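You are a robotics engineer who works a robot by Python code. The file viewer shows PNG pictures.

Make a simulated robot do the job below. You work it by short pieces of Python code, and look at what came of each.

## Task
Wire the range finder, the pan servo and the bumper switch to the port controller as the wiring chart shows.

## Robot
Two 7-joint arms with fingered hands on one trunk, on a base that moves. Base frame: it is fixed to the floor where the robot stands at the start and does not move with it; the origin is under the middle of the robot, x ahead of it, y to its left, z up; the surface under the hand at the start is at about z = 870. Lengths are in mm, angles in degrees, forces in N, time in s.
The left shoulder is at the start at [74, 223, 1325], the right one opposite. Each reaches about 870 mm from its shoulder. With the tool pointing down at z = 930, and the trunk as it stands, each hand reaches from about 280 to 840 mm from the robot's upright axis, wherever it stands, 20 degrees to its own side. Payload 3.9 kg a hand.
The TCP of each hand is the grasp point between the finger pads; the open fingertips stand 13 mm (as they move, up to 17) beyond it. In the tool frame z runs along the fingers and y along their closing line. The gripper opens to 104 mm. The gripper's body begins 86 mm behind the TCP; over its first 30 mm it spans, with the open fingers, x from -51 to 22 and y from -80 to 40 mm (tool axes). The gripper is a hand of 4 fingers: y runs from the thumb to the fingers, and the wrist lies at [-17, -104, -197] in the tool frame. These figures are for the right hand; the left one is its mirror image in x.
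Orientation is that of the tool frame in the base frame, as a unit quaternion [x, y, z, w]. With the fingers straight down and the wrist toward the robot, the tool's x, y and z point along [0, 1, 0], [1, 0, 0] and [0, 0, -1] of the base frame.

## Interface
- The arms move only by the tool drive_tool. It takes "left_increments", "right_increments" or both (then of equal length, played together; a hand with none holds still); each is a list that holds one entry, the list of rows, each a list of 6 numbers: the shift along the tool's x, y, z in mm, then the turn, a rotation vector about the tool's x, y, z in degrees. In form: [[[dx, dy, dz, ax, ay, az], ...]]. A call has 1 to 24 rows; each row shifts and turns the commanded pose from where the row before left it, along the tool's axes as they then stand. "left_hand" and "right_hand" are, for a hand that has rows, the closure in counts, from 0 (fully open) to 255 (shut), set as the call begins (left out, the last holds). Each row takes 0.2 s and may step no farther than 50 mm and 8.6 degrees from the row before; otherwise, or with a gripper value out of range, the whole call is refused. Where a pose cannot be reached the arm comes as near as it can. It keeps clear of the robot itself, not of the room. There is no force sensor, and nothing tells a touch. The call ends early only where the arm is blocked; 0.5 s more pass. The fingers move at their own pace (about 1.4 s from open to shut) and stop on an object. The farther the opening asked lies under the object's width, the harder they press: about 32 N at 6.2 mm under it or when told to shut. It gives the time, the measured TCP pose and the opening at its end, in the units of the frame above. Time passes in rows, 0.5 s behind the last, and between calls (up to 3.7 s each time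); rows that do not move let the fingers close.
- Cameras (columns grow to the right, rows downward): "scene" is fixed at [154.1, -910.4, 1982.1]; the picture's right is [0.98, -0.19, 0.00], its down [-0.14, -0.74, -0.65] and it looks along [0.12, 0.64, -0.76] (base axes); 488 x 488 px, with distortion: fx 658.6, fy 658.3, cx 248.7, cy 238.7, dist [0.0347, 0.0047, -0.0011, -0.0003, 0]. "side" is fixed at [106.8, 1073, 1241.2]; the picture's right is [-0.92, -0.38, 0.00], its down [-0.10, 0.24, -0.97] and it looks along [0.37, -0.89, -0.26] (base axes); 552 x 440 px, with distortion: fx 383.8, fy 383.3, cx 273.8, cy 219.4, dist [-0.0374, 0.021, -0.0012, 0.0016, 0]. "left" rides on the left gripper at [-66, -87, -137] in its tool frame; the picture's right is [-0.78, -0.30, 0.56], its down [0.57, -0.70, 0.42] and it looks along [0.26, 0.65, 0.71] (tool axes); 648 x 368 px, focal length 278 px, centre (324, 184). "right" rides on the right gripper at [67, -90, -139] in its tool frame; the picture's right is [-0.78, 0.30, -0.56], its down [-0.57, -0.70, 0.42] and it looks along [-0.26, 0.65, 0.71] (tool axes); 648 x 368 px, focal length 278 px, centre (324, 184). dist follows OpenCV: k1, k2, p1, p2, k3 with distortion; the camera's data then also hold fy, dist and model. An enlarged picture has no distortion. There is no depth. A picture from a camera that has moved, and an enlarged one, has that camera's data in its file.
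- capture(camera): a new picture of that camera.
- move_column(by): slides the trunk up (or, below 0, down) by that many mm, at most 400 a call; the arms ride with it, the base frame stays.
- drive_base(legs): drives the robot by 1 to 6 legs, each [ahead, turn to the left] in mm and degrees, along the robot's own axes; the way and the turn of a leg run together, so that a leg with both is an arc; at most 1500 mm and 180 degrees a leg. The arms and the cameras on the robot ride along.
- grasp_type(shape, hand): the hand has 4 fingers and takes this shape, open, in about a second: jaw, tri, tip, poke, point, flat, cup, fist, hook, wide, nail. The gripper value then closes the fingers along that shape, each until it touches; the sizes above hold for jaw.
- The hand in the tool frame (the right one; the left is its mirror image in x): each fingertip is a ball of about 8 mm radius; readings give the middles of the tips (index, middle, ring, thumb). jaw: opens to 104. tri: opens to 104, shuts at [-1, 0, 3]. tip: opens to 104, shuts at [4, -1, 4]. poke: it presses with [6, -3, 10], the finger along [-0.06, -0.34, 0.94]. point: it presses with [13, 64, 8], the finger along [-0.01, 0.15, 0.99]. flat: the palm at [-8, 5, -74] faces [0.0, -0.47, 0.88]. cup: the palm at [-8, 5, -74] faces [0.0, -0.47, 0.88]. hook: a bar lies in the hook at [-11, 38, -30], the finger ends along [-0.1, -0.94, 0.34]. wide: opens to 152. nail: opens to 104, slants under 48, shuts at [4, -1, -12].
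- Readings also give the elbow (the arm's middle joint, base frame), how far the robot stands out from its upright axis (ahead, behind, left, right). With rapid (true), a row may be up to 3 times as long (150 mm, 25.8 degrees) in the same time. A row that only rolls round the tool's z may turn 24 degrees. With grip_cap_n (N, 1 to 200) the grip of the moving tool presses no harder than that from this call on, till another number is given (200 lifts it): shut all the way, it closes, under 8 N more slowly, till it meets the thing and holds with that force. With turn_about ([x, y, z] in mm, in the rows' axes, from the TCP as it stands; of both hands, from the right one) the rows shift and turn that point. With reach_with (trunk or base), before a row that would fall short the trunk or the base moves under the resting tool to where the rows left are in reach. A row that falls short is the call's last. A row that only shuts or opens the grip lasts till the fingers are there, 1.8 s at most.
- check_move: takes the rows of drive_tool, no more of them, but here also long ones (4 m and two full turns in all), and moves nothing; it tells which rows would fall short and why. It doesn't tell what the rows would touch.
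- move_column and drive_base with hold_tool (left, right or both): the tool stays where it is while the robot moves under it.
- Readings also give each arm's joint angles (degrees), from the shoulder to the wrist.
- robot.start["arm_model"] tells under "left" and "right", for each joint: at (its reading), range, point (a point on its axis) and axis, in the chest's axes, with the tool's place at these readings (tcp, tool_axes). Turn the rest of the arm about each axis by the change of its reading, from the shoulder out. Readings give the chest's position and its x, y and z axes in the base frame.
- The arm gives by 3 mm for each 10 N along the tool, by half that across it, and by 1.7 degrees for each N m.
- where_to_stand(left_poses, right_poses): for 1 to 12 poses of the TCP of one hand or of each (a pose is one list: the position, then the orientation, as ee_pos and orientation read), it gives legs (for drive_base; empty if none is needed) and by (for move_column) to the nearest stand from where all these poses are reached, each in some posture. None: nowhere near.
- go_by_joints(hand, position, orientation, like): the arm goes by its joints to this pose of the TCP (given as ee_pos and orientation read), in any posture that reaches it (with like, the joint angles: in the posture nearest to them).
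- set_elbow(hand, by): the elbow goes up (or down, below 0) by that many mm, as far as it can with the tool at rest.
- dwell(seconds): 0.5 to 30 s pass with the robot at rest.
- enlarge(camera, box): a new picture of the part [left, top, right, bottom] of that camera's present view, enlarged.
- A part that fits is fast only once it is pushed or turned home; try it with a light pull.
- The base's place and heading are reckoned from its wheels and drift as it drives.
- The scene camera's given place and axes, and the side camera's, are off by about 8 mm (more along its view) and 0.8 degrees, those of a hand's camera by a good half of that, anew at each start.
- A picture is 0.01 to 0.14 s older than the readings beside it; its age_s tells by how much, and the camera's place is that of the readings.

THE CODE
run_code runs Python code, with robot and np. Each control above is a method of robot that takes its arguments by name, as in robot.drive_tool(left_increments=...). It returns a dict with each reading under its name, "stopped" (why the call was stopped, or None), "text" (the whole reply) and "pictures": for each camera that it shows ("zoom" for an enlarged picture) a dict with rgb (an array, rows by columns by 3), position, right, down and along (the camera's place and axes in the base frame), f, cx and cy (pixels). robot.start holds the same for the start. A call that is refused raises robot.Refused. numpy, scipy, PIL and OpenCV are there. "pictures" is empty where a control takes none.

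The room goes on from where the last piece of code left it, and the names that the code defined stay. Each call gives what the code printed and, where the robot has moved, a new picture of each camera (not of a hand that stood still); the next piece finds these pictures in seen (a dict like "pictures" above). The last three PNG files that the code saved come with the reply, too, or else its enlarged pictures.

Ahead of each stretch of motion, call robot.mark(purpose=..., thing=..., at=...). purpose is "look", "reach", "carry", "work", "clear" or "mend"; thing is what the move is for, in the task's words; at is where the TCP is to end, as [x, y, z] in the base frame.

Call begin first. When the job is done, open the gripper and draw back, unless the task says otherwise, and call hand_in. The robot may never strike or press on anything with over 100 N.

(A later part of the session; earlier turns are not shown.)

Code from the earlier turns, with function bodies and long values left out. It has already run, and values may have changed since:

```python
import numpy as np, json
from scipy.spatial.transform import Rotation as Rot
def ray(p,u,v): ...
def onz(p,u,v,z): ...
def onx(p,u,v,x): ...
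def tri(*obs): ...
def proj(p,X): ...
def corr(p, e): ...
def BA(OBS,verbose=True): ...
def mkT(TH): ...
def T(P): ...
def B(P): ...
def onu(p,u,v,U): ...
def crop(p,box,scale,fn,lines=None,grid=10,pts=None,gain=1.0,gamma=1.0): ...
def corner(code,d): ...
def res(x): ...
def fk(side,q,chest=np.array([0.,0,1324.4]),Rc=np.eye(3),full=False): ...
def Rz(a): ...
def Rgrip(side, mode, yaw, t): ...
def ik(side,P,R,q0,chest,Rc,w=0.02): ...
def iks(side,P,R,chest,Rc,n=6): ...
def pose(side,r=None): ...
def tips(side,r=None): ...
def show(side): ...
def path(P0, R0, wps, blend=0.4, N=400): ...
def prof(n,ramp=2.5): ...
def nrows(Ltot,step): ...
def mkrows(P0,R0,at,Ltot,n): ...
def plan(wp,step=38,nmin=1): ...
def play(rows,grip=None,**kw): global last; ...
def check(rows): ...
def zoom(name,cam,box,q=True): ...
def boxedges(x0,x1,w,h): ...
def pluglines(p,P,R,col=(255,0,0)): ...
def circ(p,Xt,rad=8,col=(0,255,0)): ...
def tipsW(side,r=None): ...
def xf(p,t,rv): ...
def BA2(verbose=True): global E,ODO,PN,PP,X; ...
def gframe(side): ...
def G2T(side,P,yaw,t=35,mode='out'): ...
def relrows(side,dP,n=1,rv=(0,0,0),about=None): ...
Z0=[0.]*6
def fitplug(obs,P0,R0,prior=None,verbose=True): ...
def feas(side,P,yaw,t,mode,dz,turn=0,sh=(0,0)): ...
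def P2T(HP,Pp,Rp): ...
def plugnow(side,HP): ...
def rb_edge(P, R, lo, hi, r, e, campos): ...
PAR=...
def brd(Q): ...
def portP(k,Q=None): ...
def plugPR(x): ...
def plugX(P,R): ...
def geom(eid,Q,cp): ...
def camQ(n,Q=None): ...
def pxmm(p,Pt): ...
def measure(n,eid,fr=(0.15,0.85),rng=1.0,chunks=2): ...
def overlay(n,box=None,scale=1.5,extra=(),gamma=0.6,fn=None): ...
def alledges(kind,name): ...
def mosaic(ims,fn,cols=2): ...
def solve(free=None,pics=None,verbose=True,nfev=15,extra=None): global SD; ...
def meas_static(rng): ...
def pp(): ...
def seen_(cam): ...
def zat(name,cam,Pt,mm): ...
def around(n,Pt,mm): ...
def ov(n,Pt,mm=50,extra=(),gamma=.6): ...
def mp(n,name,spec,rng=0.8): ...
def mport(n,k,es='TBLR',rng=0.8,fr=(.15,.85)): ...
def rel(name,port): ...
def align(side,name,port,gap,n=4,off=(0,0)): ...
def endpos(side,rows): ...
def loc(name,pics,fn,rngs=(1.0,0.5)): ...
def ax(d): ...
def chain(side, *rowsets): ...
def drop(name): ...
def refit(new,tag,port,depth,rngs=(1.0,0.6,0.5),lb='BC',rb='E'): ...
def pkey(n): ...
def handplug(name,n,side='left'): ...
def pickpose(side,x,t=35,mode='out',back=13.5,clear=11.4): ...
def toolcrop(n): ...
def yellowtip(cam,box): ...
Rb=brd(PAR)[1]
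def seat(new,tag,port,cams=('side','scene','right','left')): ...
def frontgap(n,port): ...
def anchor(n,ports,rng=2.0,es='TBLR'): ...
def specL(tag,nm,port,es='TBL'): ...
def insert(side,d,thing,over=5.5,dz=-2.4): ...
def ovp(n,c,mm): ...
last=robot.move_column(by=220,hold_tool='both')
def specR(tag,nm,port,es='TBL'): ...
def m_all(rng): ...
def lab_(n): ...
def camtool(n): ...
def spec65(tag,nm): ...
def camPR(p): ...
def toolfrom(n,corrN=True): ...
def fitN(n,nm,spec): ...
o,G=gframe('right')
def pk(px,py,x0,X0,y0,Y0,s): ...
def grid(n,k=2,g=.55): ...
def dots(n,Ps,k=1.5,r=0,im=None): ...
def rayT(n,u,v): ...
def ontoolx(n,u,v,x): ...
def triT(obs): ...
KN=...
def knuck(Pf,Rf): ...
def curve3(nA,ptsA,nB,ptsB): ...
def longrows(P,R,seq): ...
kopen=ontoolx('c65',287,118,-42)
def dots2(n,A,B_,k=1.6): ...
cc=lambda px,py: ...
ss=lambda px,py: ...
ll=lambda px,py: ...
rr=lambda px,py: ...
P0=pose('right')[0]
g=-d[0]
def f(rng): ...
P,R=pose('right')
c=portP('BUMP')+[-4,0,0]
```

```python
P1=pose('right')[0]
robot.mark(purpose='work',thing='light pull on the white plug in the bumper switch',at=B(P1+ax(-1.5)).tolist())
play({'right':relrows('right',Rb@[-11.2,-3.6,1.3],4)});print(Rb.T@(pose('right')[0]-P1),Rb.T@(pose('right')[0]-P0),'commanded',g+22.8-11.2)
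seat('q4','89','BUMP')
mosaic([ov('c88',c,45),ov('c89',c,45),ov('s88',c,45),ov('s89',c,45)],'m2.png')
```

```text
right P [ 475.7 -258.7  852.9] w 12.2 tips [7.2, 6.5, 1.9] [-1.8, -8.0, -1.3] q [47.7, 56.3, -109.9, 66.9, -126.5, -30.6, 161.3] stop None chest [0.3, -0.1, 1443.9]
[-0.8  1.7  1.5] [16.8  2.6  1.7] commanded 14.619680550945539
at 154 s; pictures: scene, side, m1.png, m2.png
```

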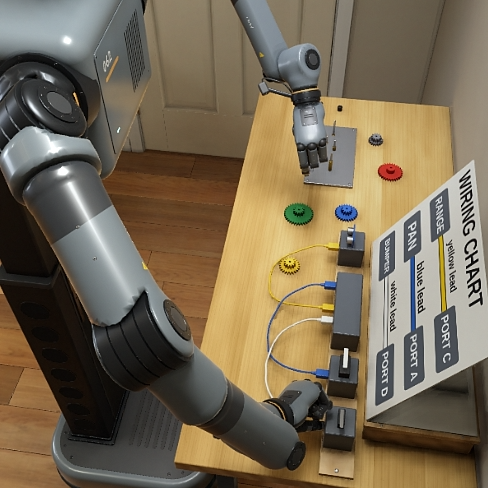

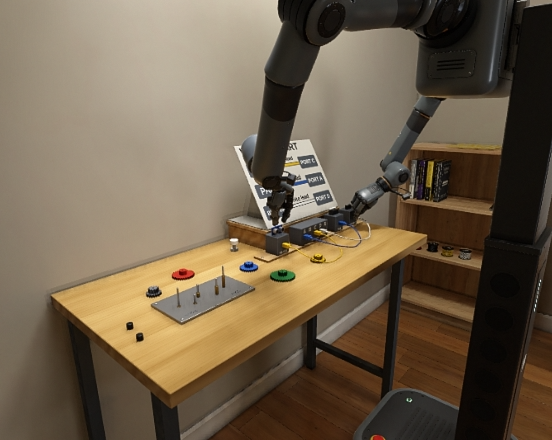

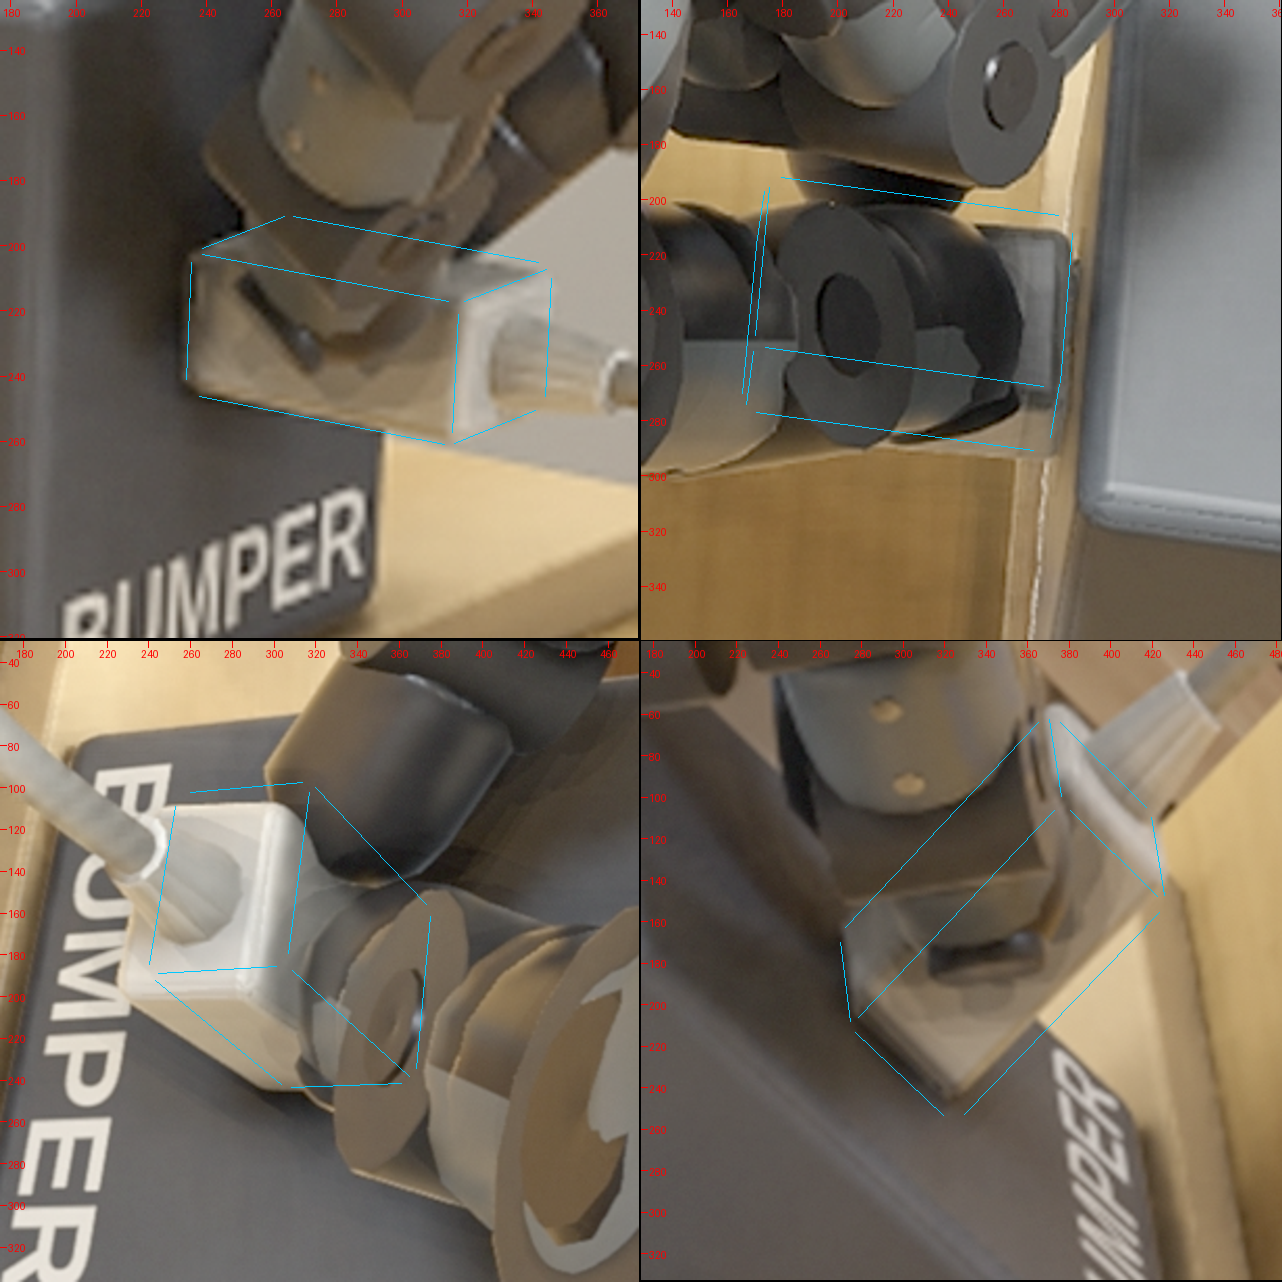

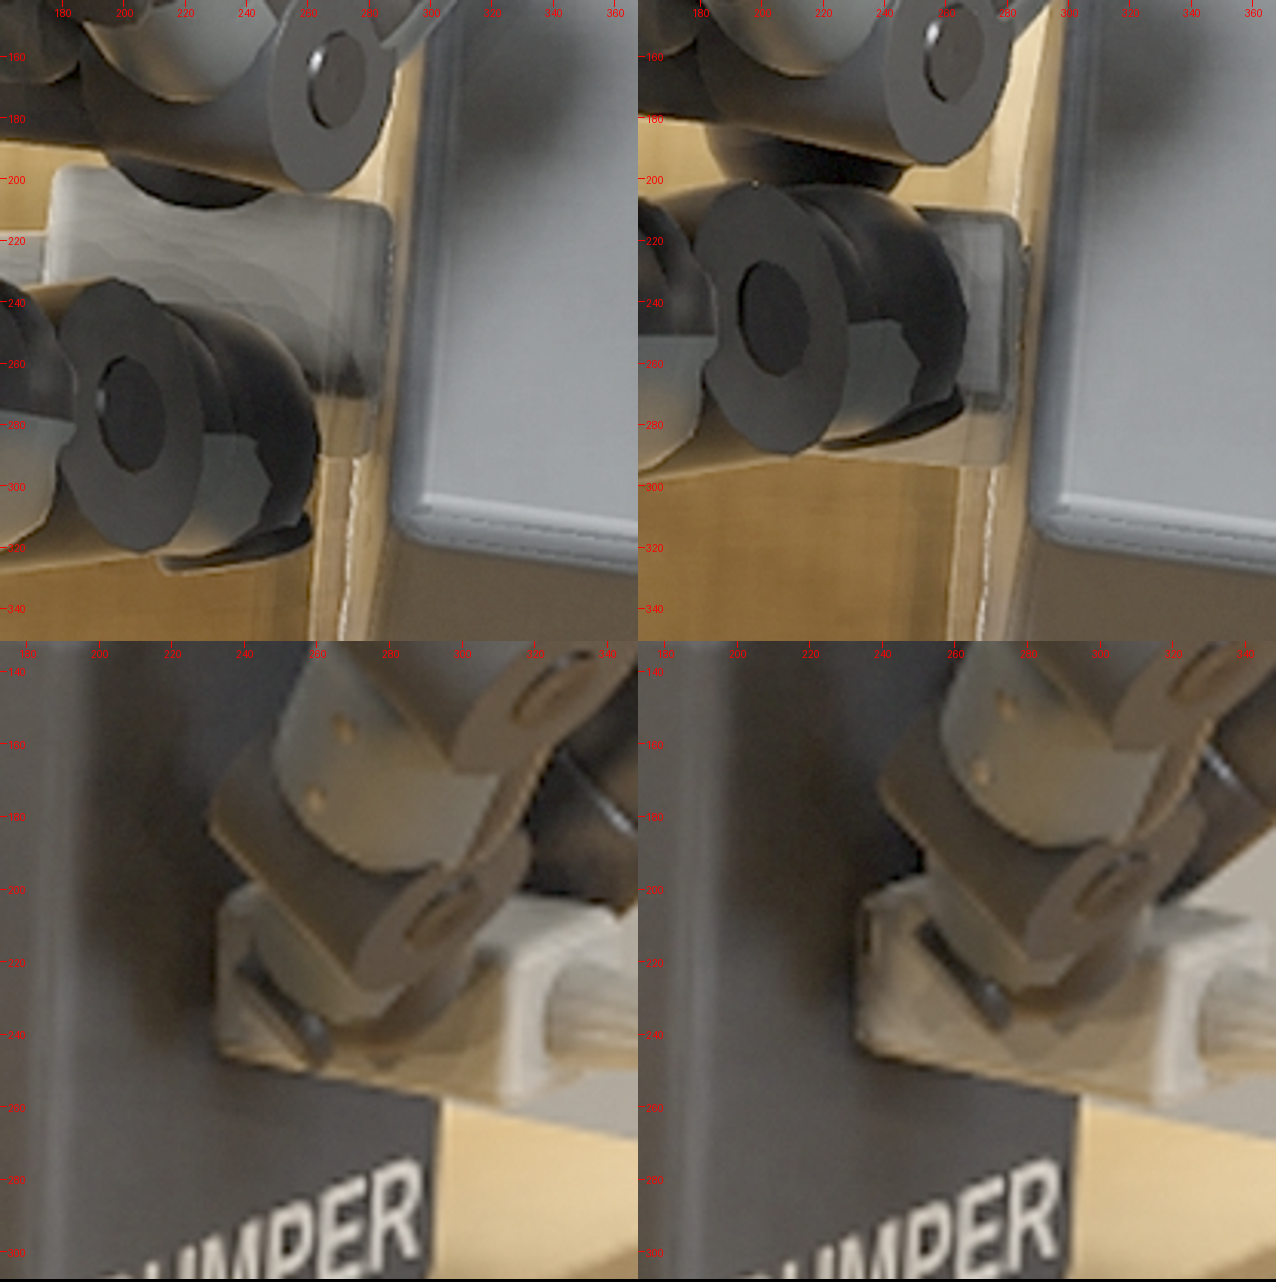

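```python
P1=pose('right')[0]
robot.mark(purpose='clear',thing='white plug in the bumper switch',at=B(P1+[0,-1.5,4]).tolist())
play({'right':relrows('right',Rb@[0,-1.5,4.0],1)+[Z0]},grip={'right':196})
seat('q4','90','BUMP')
mosaic([ov('c88',c,45),ov('c90',c,45),ov('s88',c,45),ov('s90',c,45)],'m2.png');print(tipsW('right')[[0,3]])
```

```text
right P [ 474.5 -260.6  855.3] w 23.9 tips [8.0, 18.0, 3.9] [-0.5, -20.1, 2.3] q [48.2, 56.8, -110.2, 67.7, -126.6, -30.4, 161.4] stop None chest [-0.0, -0.4, 1443.9]
[[ 473.5 -241.2  850.1]
 [ 472.2 -280.3  851.1]]
at 155 s; pictures: scene, right, side, m1.png, m2.png
```

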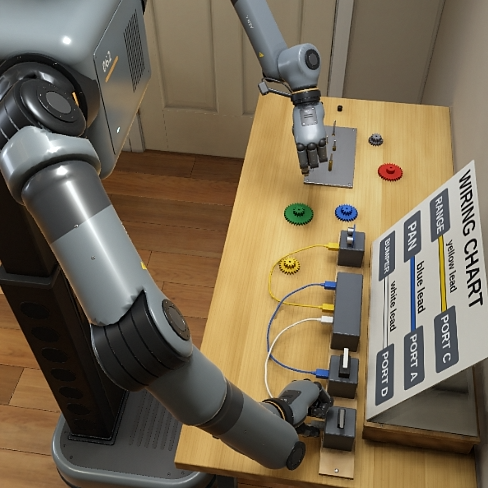

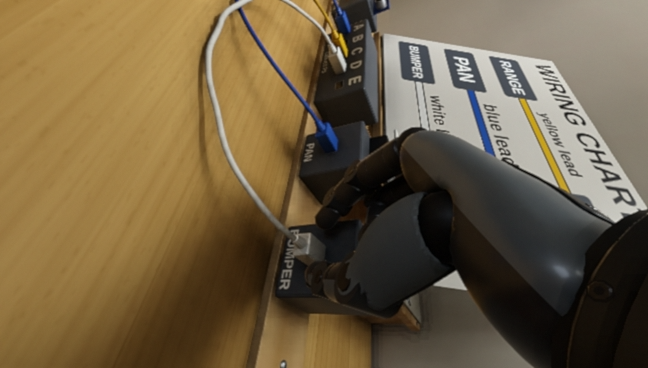

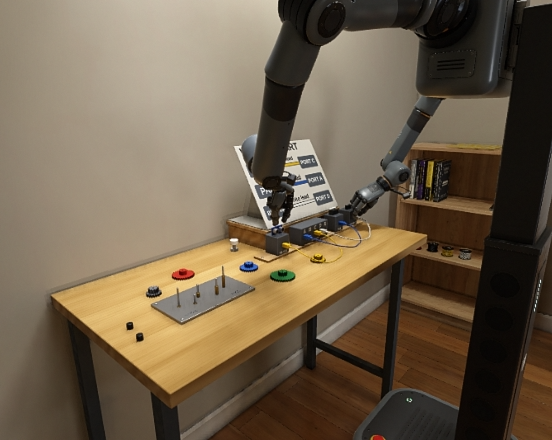

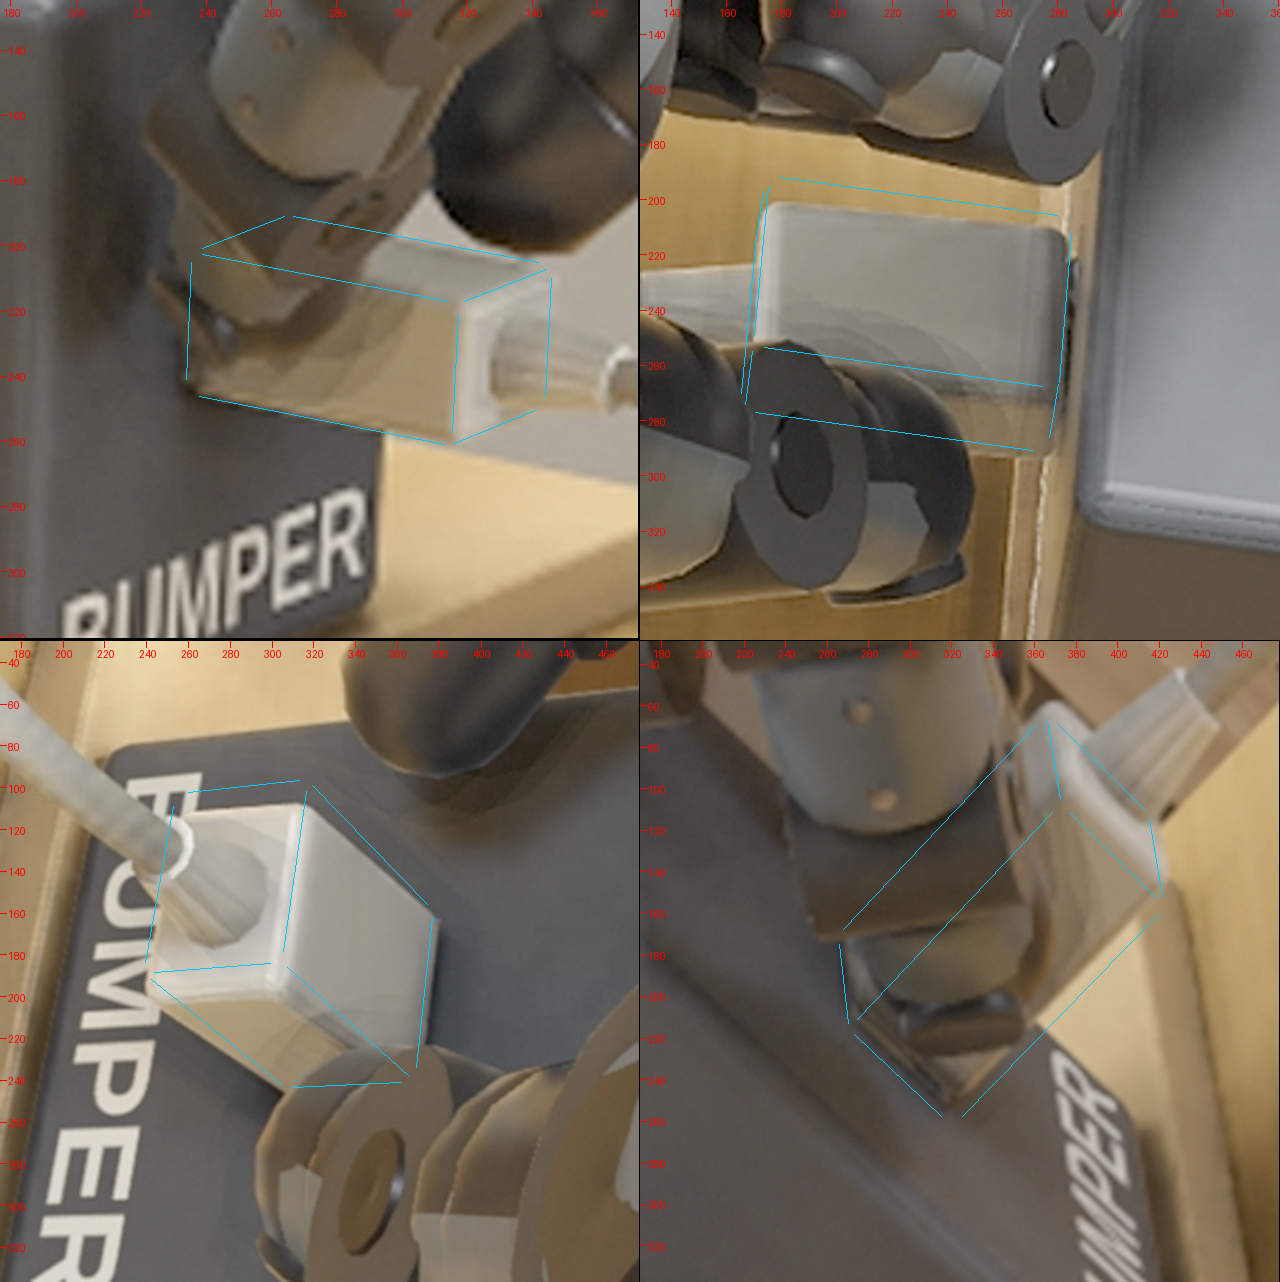

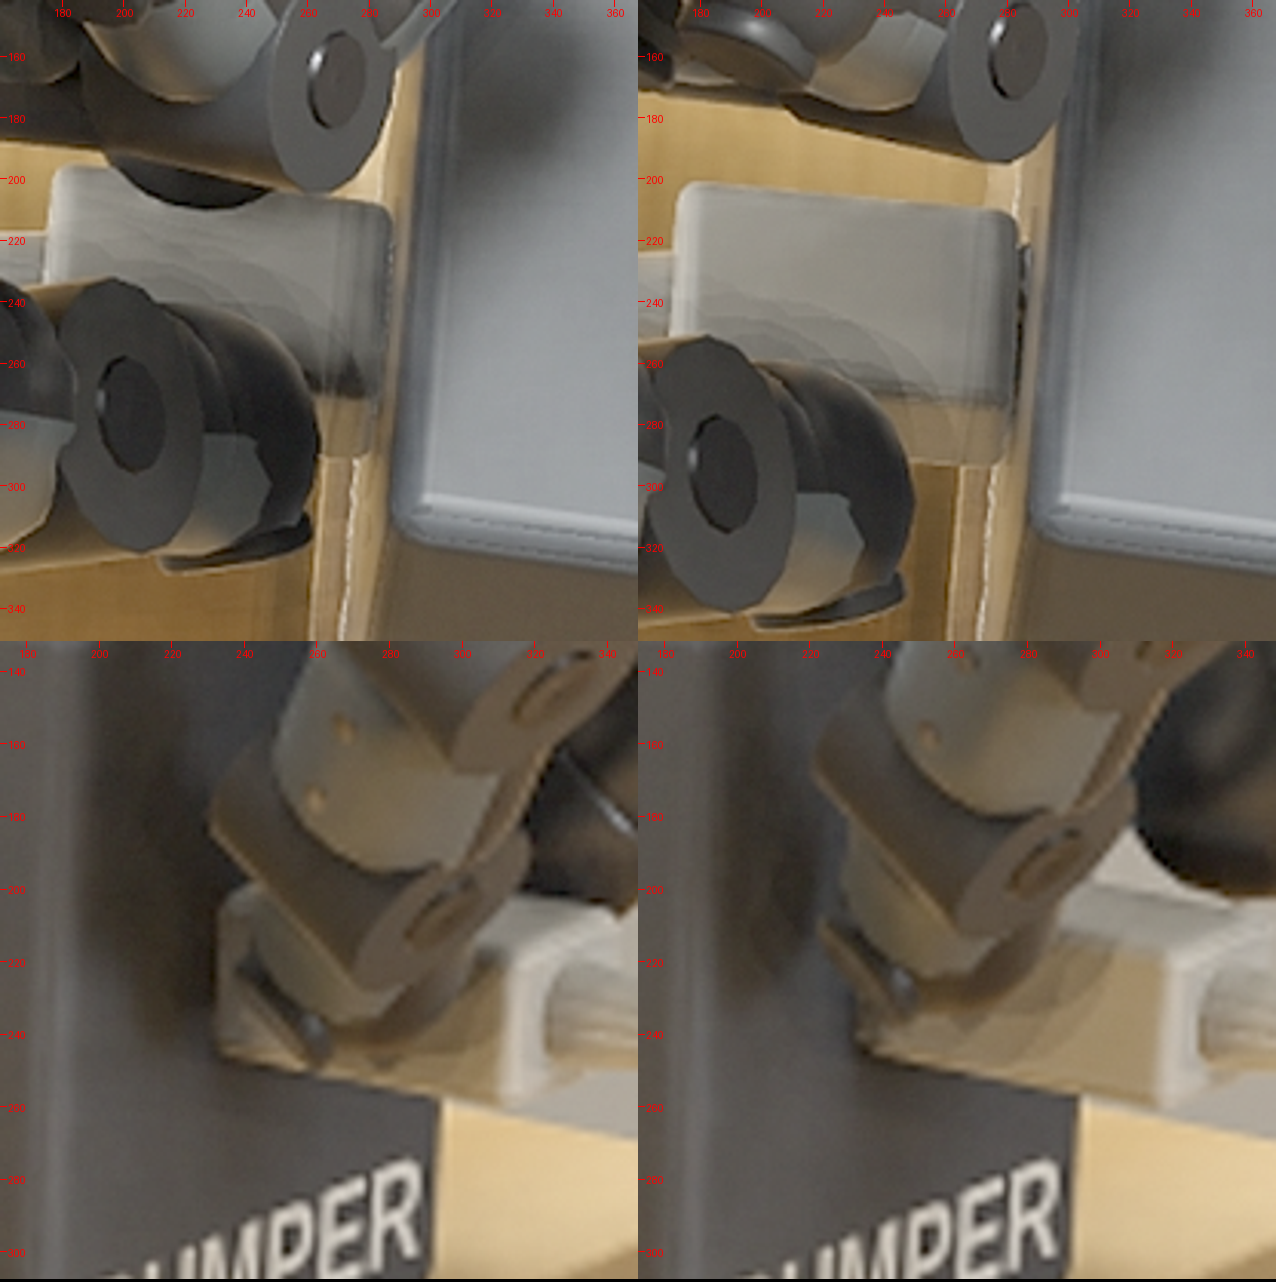

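```python
PAR['Pq5']=plugX(portP('BUMP')+ax(-0.4)+[0,-0.7,0],Rz(1.8))
def f(rng):
    mp('c90','q5','bFT bLT bKT:.5,.9 bRB:.7,.95 bRT:.7,.95',rng);mp('s90','q5','bLB:.1,.9 bRT:.1,.6 bKL',rng)
    mp('r90','q5','bKB:.05,.4 bRB:.05,.7 bLT bFT:.3,.95 bKL:.5,.9',rng)
loc('q5',['s90','c90','r90'],f,(0.9,0.5));print(PAR['Pq5'],PAR[('N',pkey('r90'))]);d,a=rel('q5','BUMP')
Pp,Rp=plugPR(PAR['Pq5']);Pt,Rt=toolfrom('r90');P,R=pose('right')
print('pinch rel (cam)',(Pt+Rt@o-Pp)@Rp,'(reading)',(P+R@o-Pp)@Rp)
Gm=Rt@G if False else None
print('grip frame vs port',Rot.from_matrix(Rb.T@Rt@G2T('right',[0,0,0],0,33)[1].T).as_euler('ZYX',degrees=True))
dP=Rp@(np.array([-16,0.3,2.3])-(Pt+Rt@o-Pp)@Rp);print(dP)
KN0=dict(KN);KN.update(ringOpen=kopen,midOpen=KN['midPIP']+(kopen-KN['ringPIP']));knuck(Pt+dP+ax(1.5),Rt)
ph=np.linspace(0,2*np.pi,73)
for k in ('midPIP','midOpen'):
    W=Pt+dP+ax(1.5 if k=='midPIP' else 0)+np.concatenate([KN[k]+np.c_[np.full(73,dx),8.7*np.cos(ph),8.7*np.sin(ph)] for dx in (0,15)])@Rt.T
    print(k,np.hypot(np.maximum(486.7-W[:,0],0),np.maximum(W[:,2]-870,0)).min())
KN=KN0
zat('c91','scene',np.array([505,-261,880.]),130);zat('s91','side',np.array([500,-261,880.]),110)
mosaic([ov(n,portP('BUMP')+[-10,0,0],45,extra=alledges('body','q5')) for n in ('s90','c90','r90')],'m1.png');mosaic([grid(n,1.3) for n in ('c91','s91')],'m2.png')
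```

```text
med res 0.18 n 23 outliers []
sd [0.08, 0.09, 0.12, 0.4, 0.41, 0.61]
[ 487.1 -261.8  839.9    1.6   -1.6    1.1] [-0.  -0.2 -0.3 -0.   0.  -0. ]
tip-port [13.37, -0.31, 0.26] ypr [2.04, -1.57, 1.06]
pinch rel (cam) [-14.6   2.9  11.8] (reading) [-14.3   1.2  11.1]
grip frame vs port [ 3.   0.6 -3. ]
[-1.1 -2.5 -9.6]
ringPIP front [ 498.1 -249.5  895.2] low [ 485.1 -250.4  886.5] lowest past the face 894.3
ringDIP front [ 485.8 -274.   897.9] low [ 472.8 -274.9  889.2] lowest past the face None
ringMCP front [ 473.5 -240.4  934.4] low [ 466.2 -242.9  929.3] lowest past the face None
midPIP front [ 484.  -235.5  878.6] low [ 471.1 -236.3  869.9] lowest past the face None
ringOpen front [ 500.2 -249.8  891.8] low [ 487.2 -250.7  883.1] lowest past the face 883.1
midOpen front [ 486.1 -235.8  875.2] low [ 473.2 -236.6  866.5] lowest past the face None
midPIP 8.347097433653492
midOpen 4.954910481497669
at 155 s; pictures: m1.png, m2.png
```

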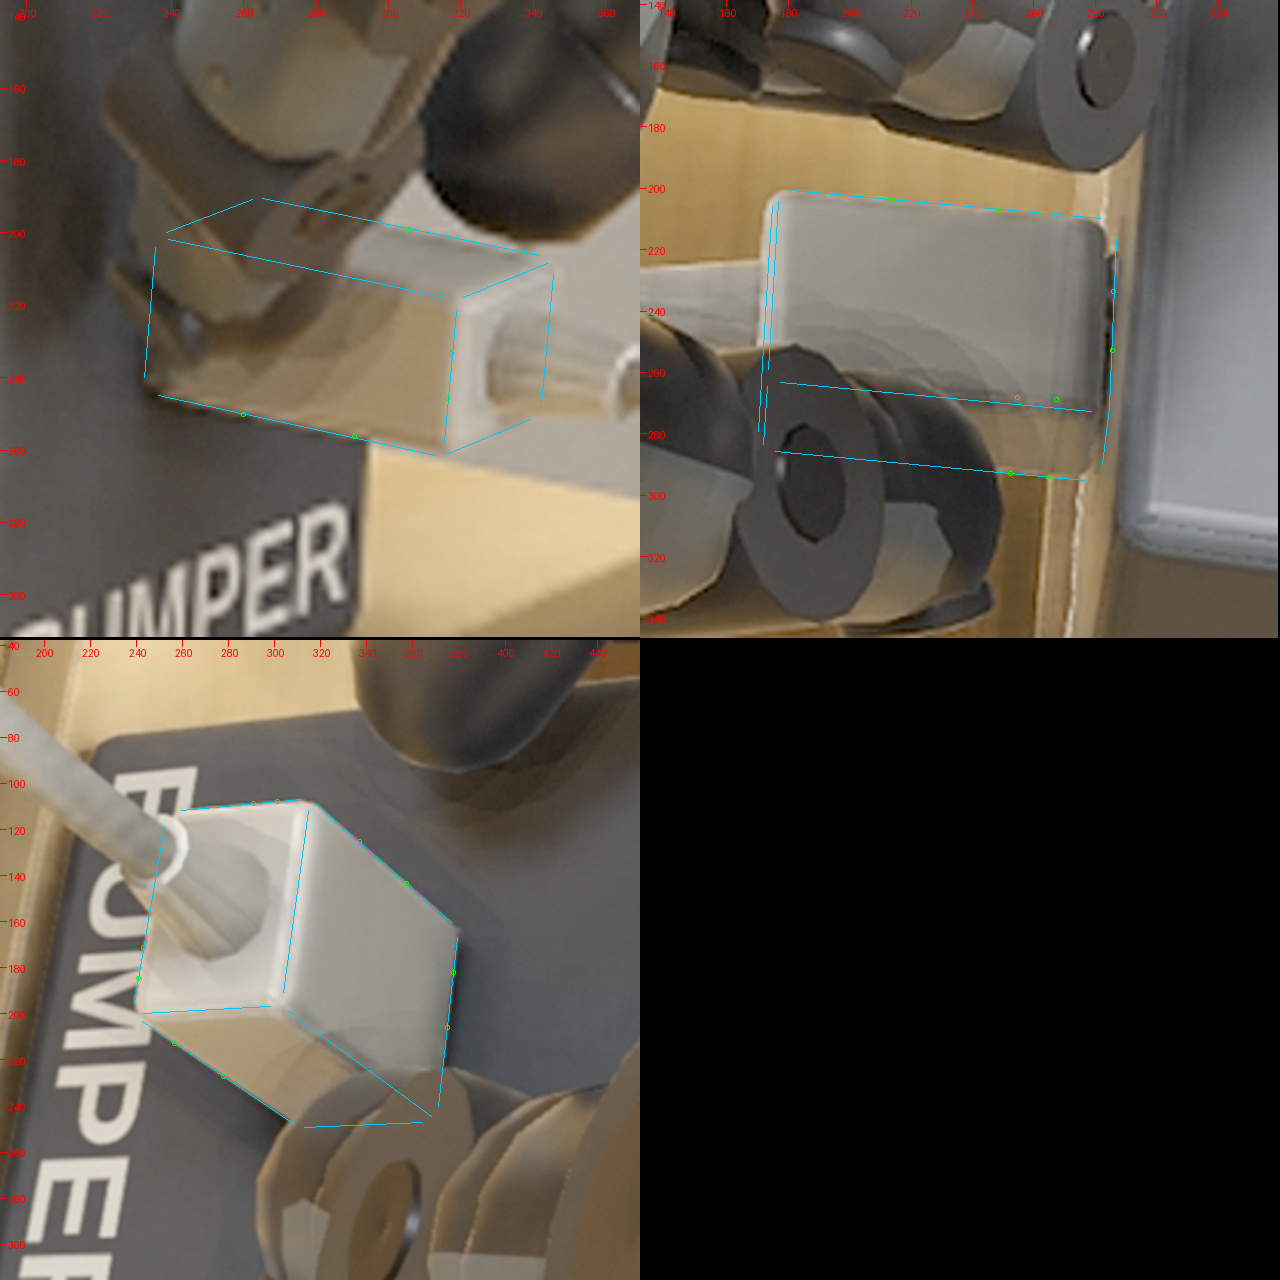

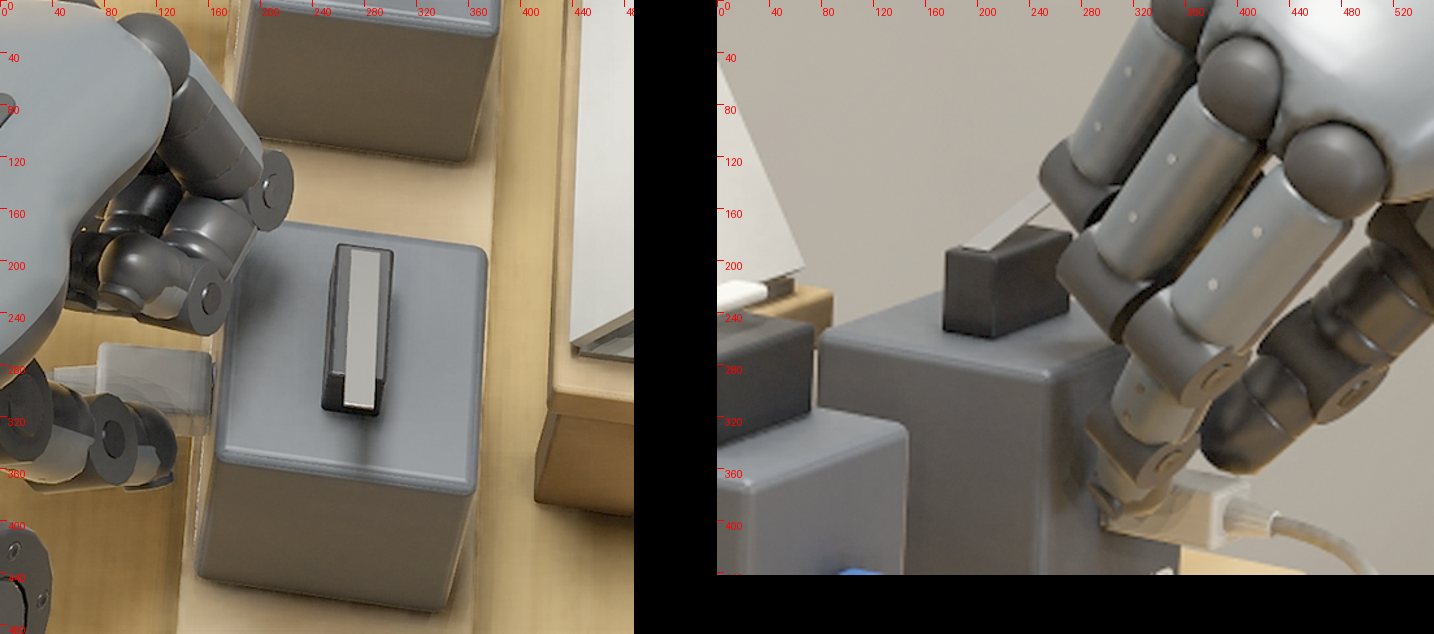

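```python
P,R=pose('right');dP=np.array([-1.7,-1.4,-9.2])
robot.mark(purpose='mend',thing='white plug in the bumper switch',at=B(P+dP).tolist())
rv=Rb@np.array([2.5,0,-2.5])
play({'right':relrows('right',dP,3,rv,about=P+R@o)});print(tipsW('right')[[0,3]])
play({'right':[Z0]*2},grip={'right':255},grip_cap_n=22);print(tipsW('right')[[0,3]])
seat('q4','92','BUMP')
```

```text
right P [ 473.2 -261.8  846.9] w 24.6 tips [8.0, 18.0, 3.9] [0.8, -20.0, 2.5] q [45.6, 55.4, -109.0, 64.6, -125.4, -33.1, 162.3] stop None chest [-0.1, -0.4, 1443.9]
[[ 473.1 -242.2  842.5]
 [ 469.2 -280.7  841.1]]
right P [ 473.  -262.1  846.5] w 11.4 tips [8.0, 10.5, 2.3] [-2.5, -12.8, 2.2] q [45.5, 55.4, -109.0, 64.6, -125.4, -33.2, 162.3] stop None chest [1.6, 0.6, 1444.9]
[[ 470.2 -249.7  842.2]
 [ 473.2 -275.   843.8]]
at 158 s; pictures: scene, right, side, m1.png
```

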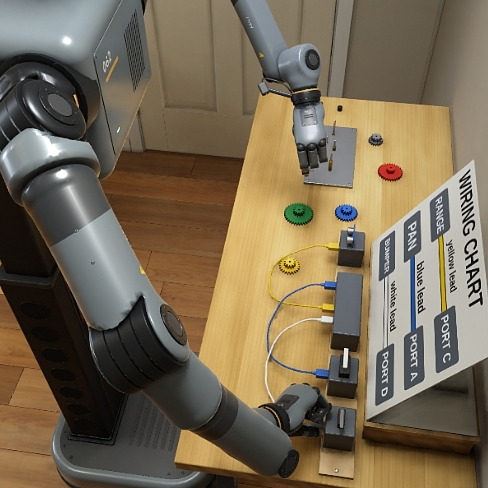

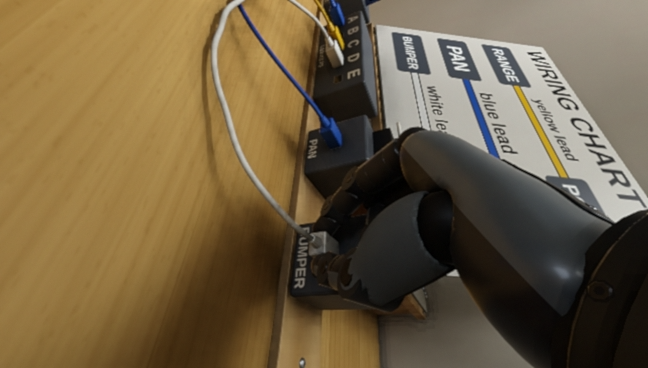

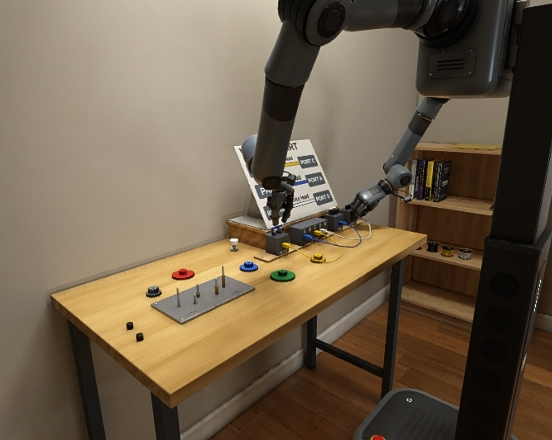

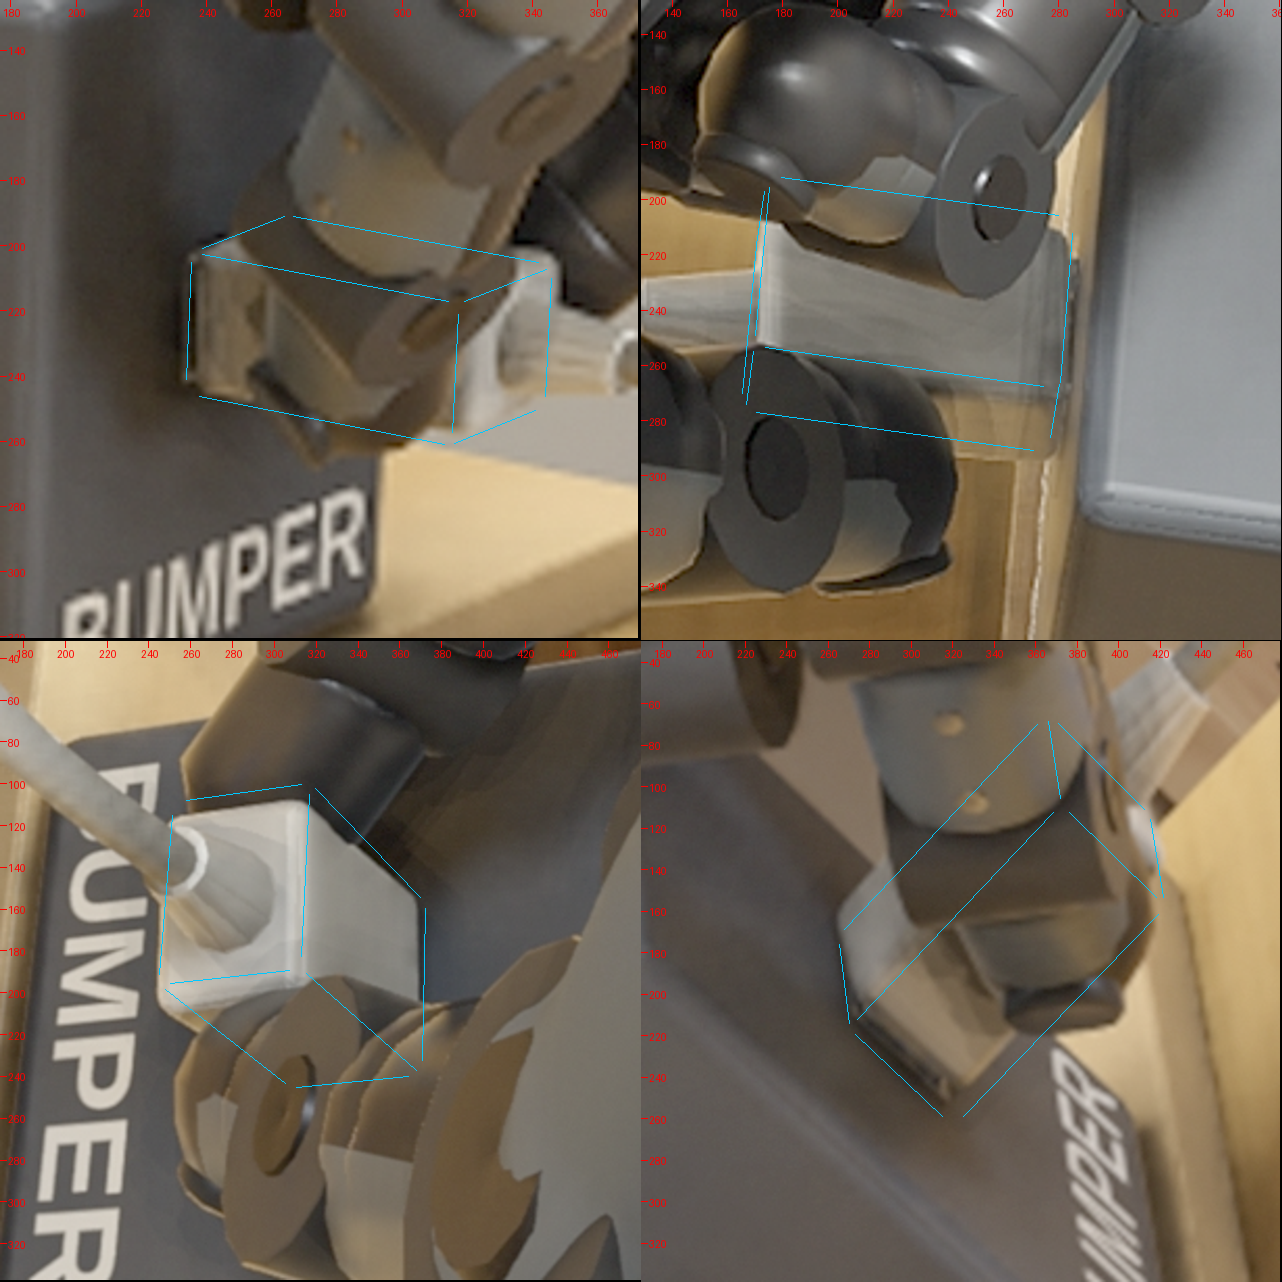

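```python
P0=pose('right')[0]
robot.mark(purpose='work',thing='white plug into the bumper switch',at=B(P0+ax(1)+[0,1.3,0]).tolist())
play({'right':chain('right',[],(Rb@[1.0,1.7,-0.4],1),(Rb@[9.0,3.8,-1.1],4))});print('out of reach' in last['text'],Rb.T@(pose('right')[0]-P0))
seat('q4','93','BUMP')
mosaic([ov('c88',c,40),ov('c93',c,40),ov('s88',c,40),ov('s93',c,40)],'m2.png')
```

```text
right P [ 473.9 -259.5  844.6] w 11.5 tips [8.1, 8.8, 2.6] [-1.5, -14.5, 2.1] q [46.0, 54.4, -109.2, 63.8, -125.5, -32.5, 163.1] stop None chest [-2.5, 0.9, 1444.9]
False [ 0.9  2.6 -1.9]
at 159 s; pictures: scene, side, m1.png, m2.png
```

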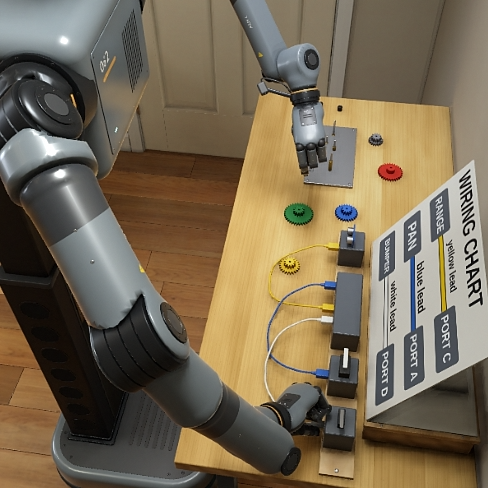

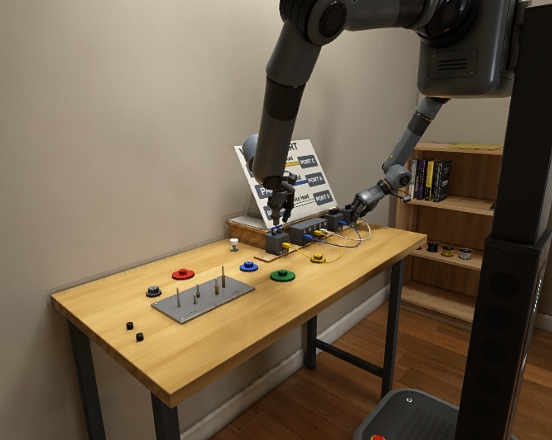

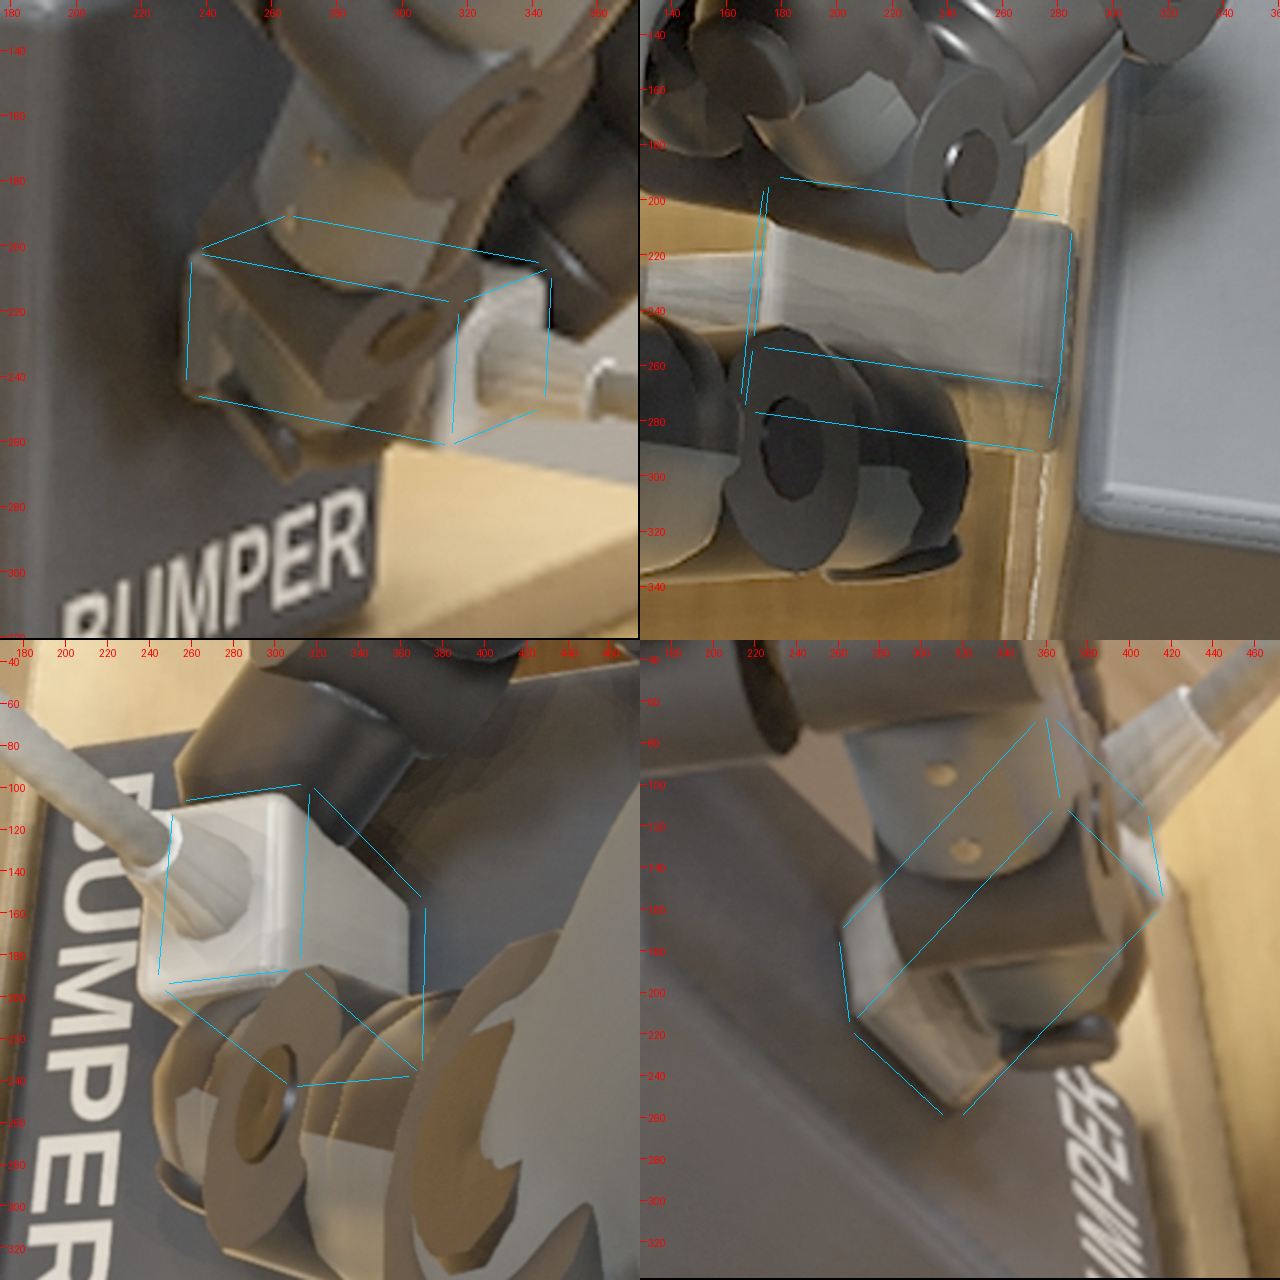

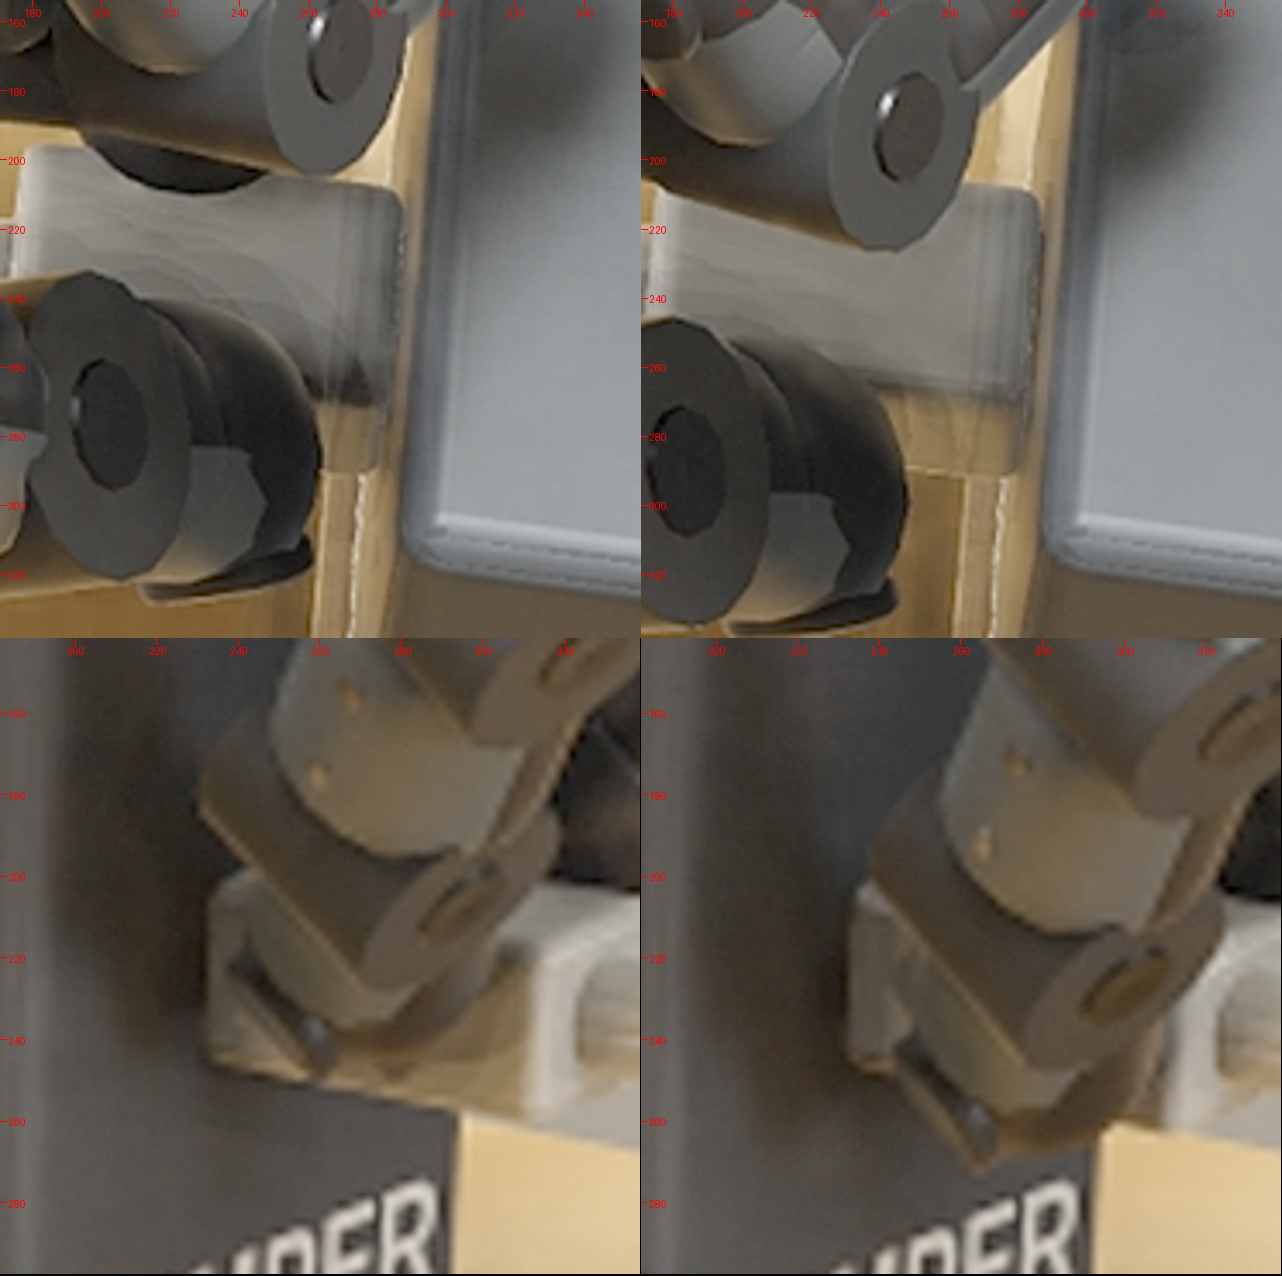

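```python
P1=pose('right')[0]
robot.mark(purpose='work',thing='light pull on the white plug in the bumper switch',at=B(P1+ax(-1)).tolist())
play({'right':relrows('right',Rb@[-10.2,-4.0,1.4],4)});print(Rb.T@(pose('right')[0]-P1),Rb.T@(pose('right')[0]-P0))
seat('q4','94','BUMP')
mosaic([ov('c93',c,40),ov('c94',c,40),ov('s93',c,40),ov('s94',c,40)],'m2.png')
```

```text
right P [ 472.2 -260.5  846.8] w 11.1 tips [7.9, 9.8, 4.1] [-1.2, -13.4, 1.2] q [45.5, 55.3, -108.9, 64.5, -125.1, -33.2, 162.0] stop None chest [1.2, 0.3, 1444.6]
[-1.7 -0.9  2.2] [-0.8  1.6  0.3]
at 160 s; pictures: scene, side, m1.png, m2.png
```

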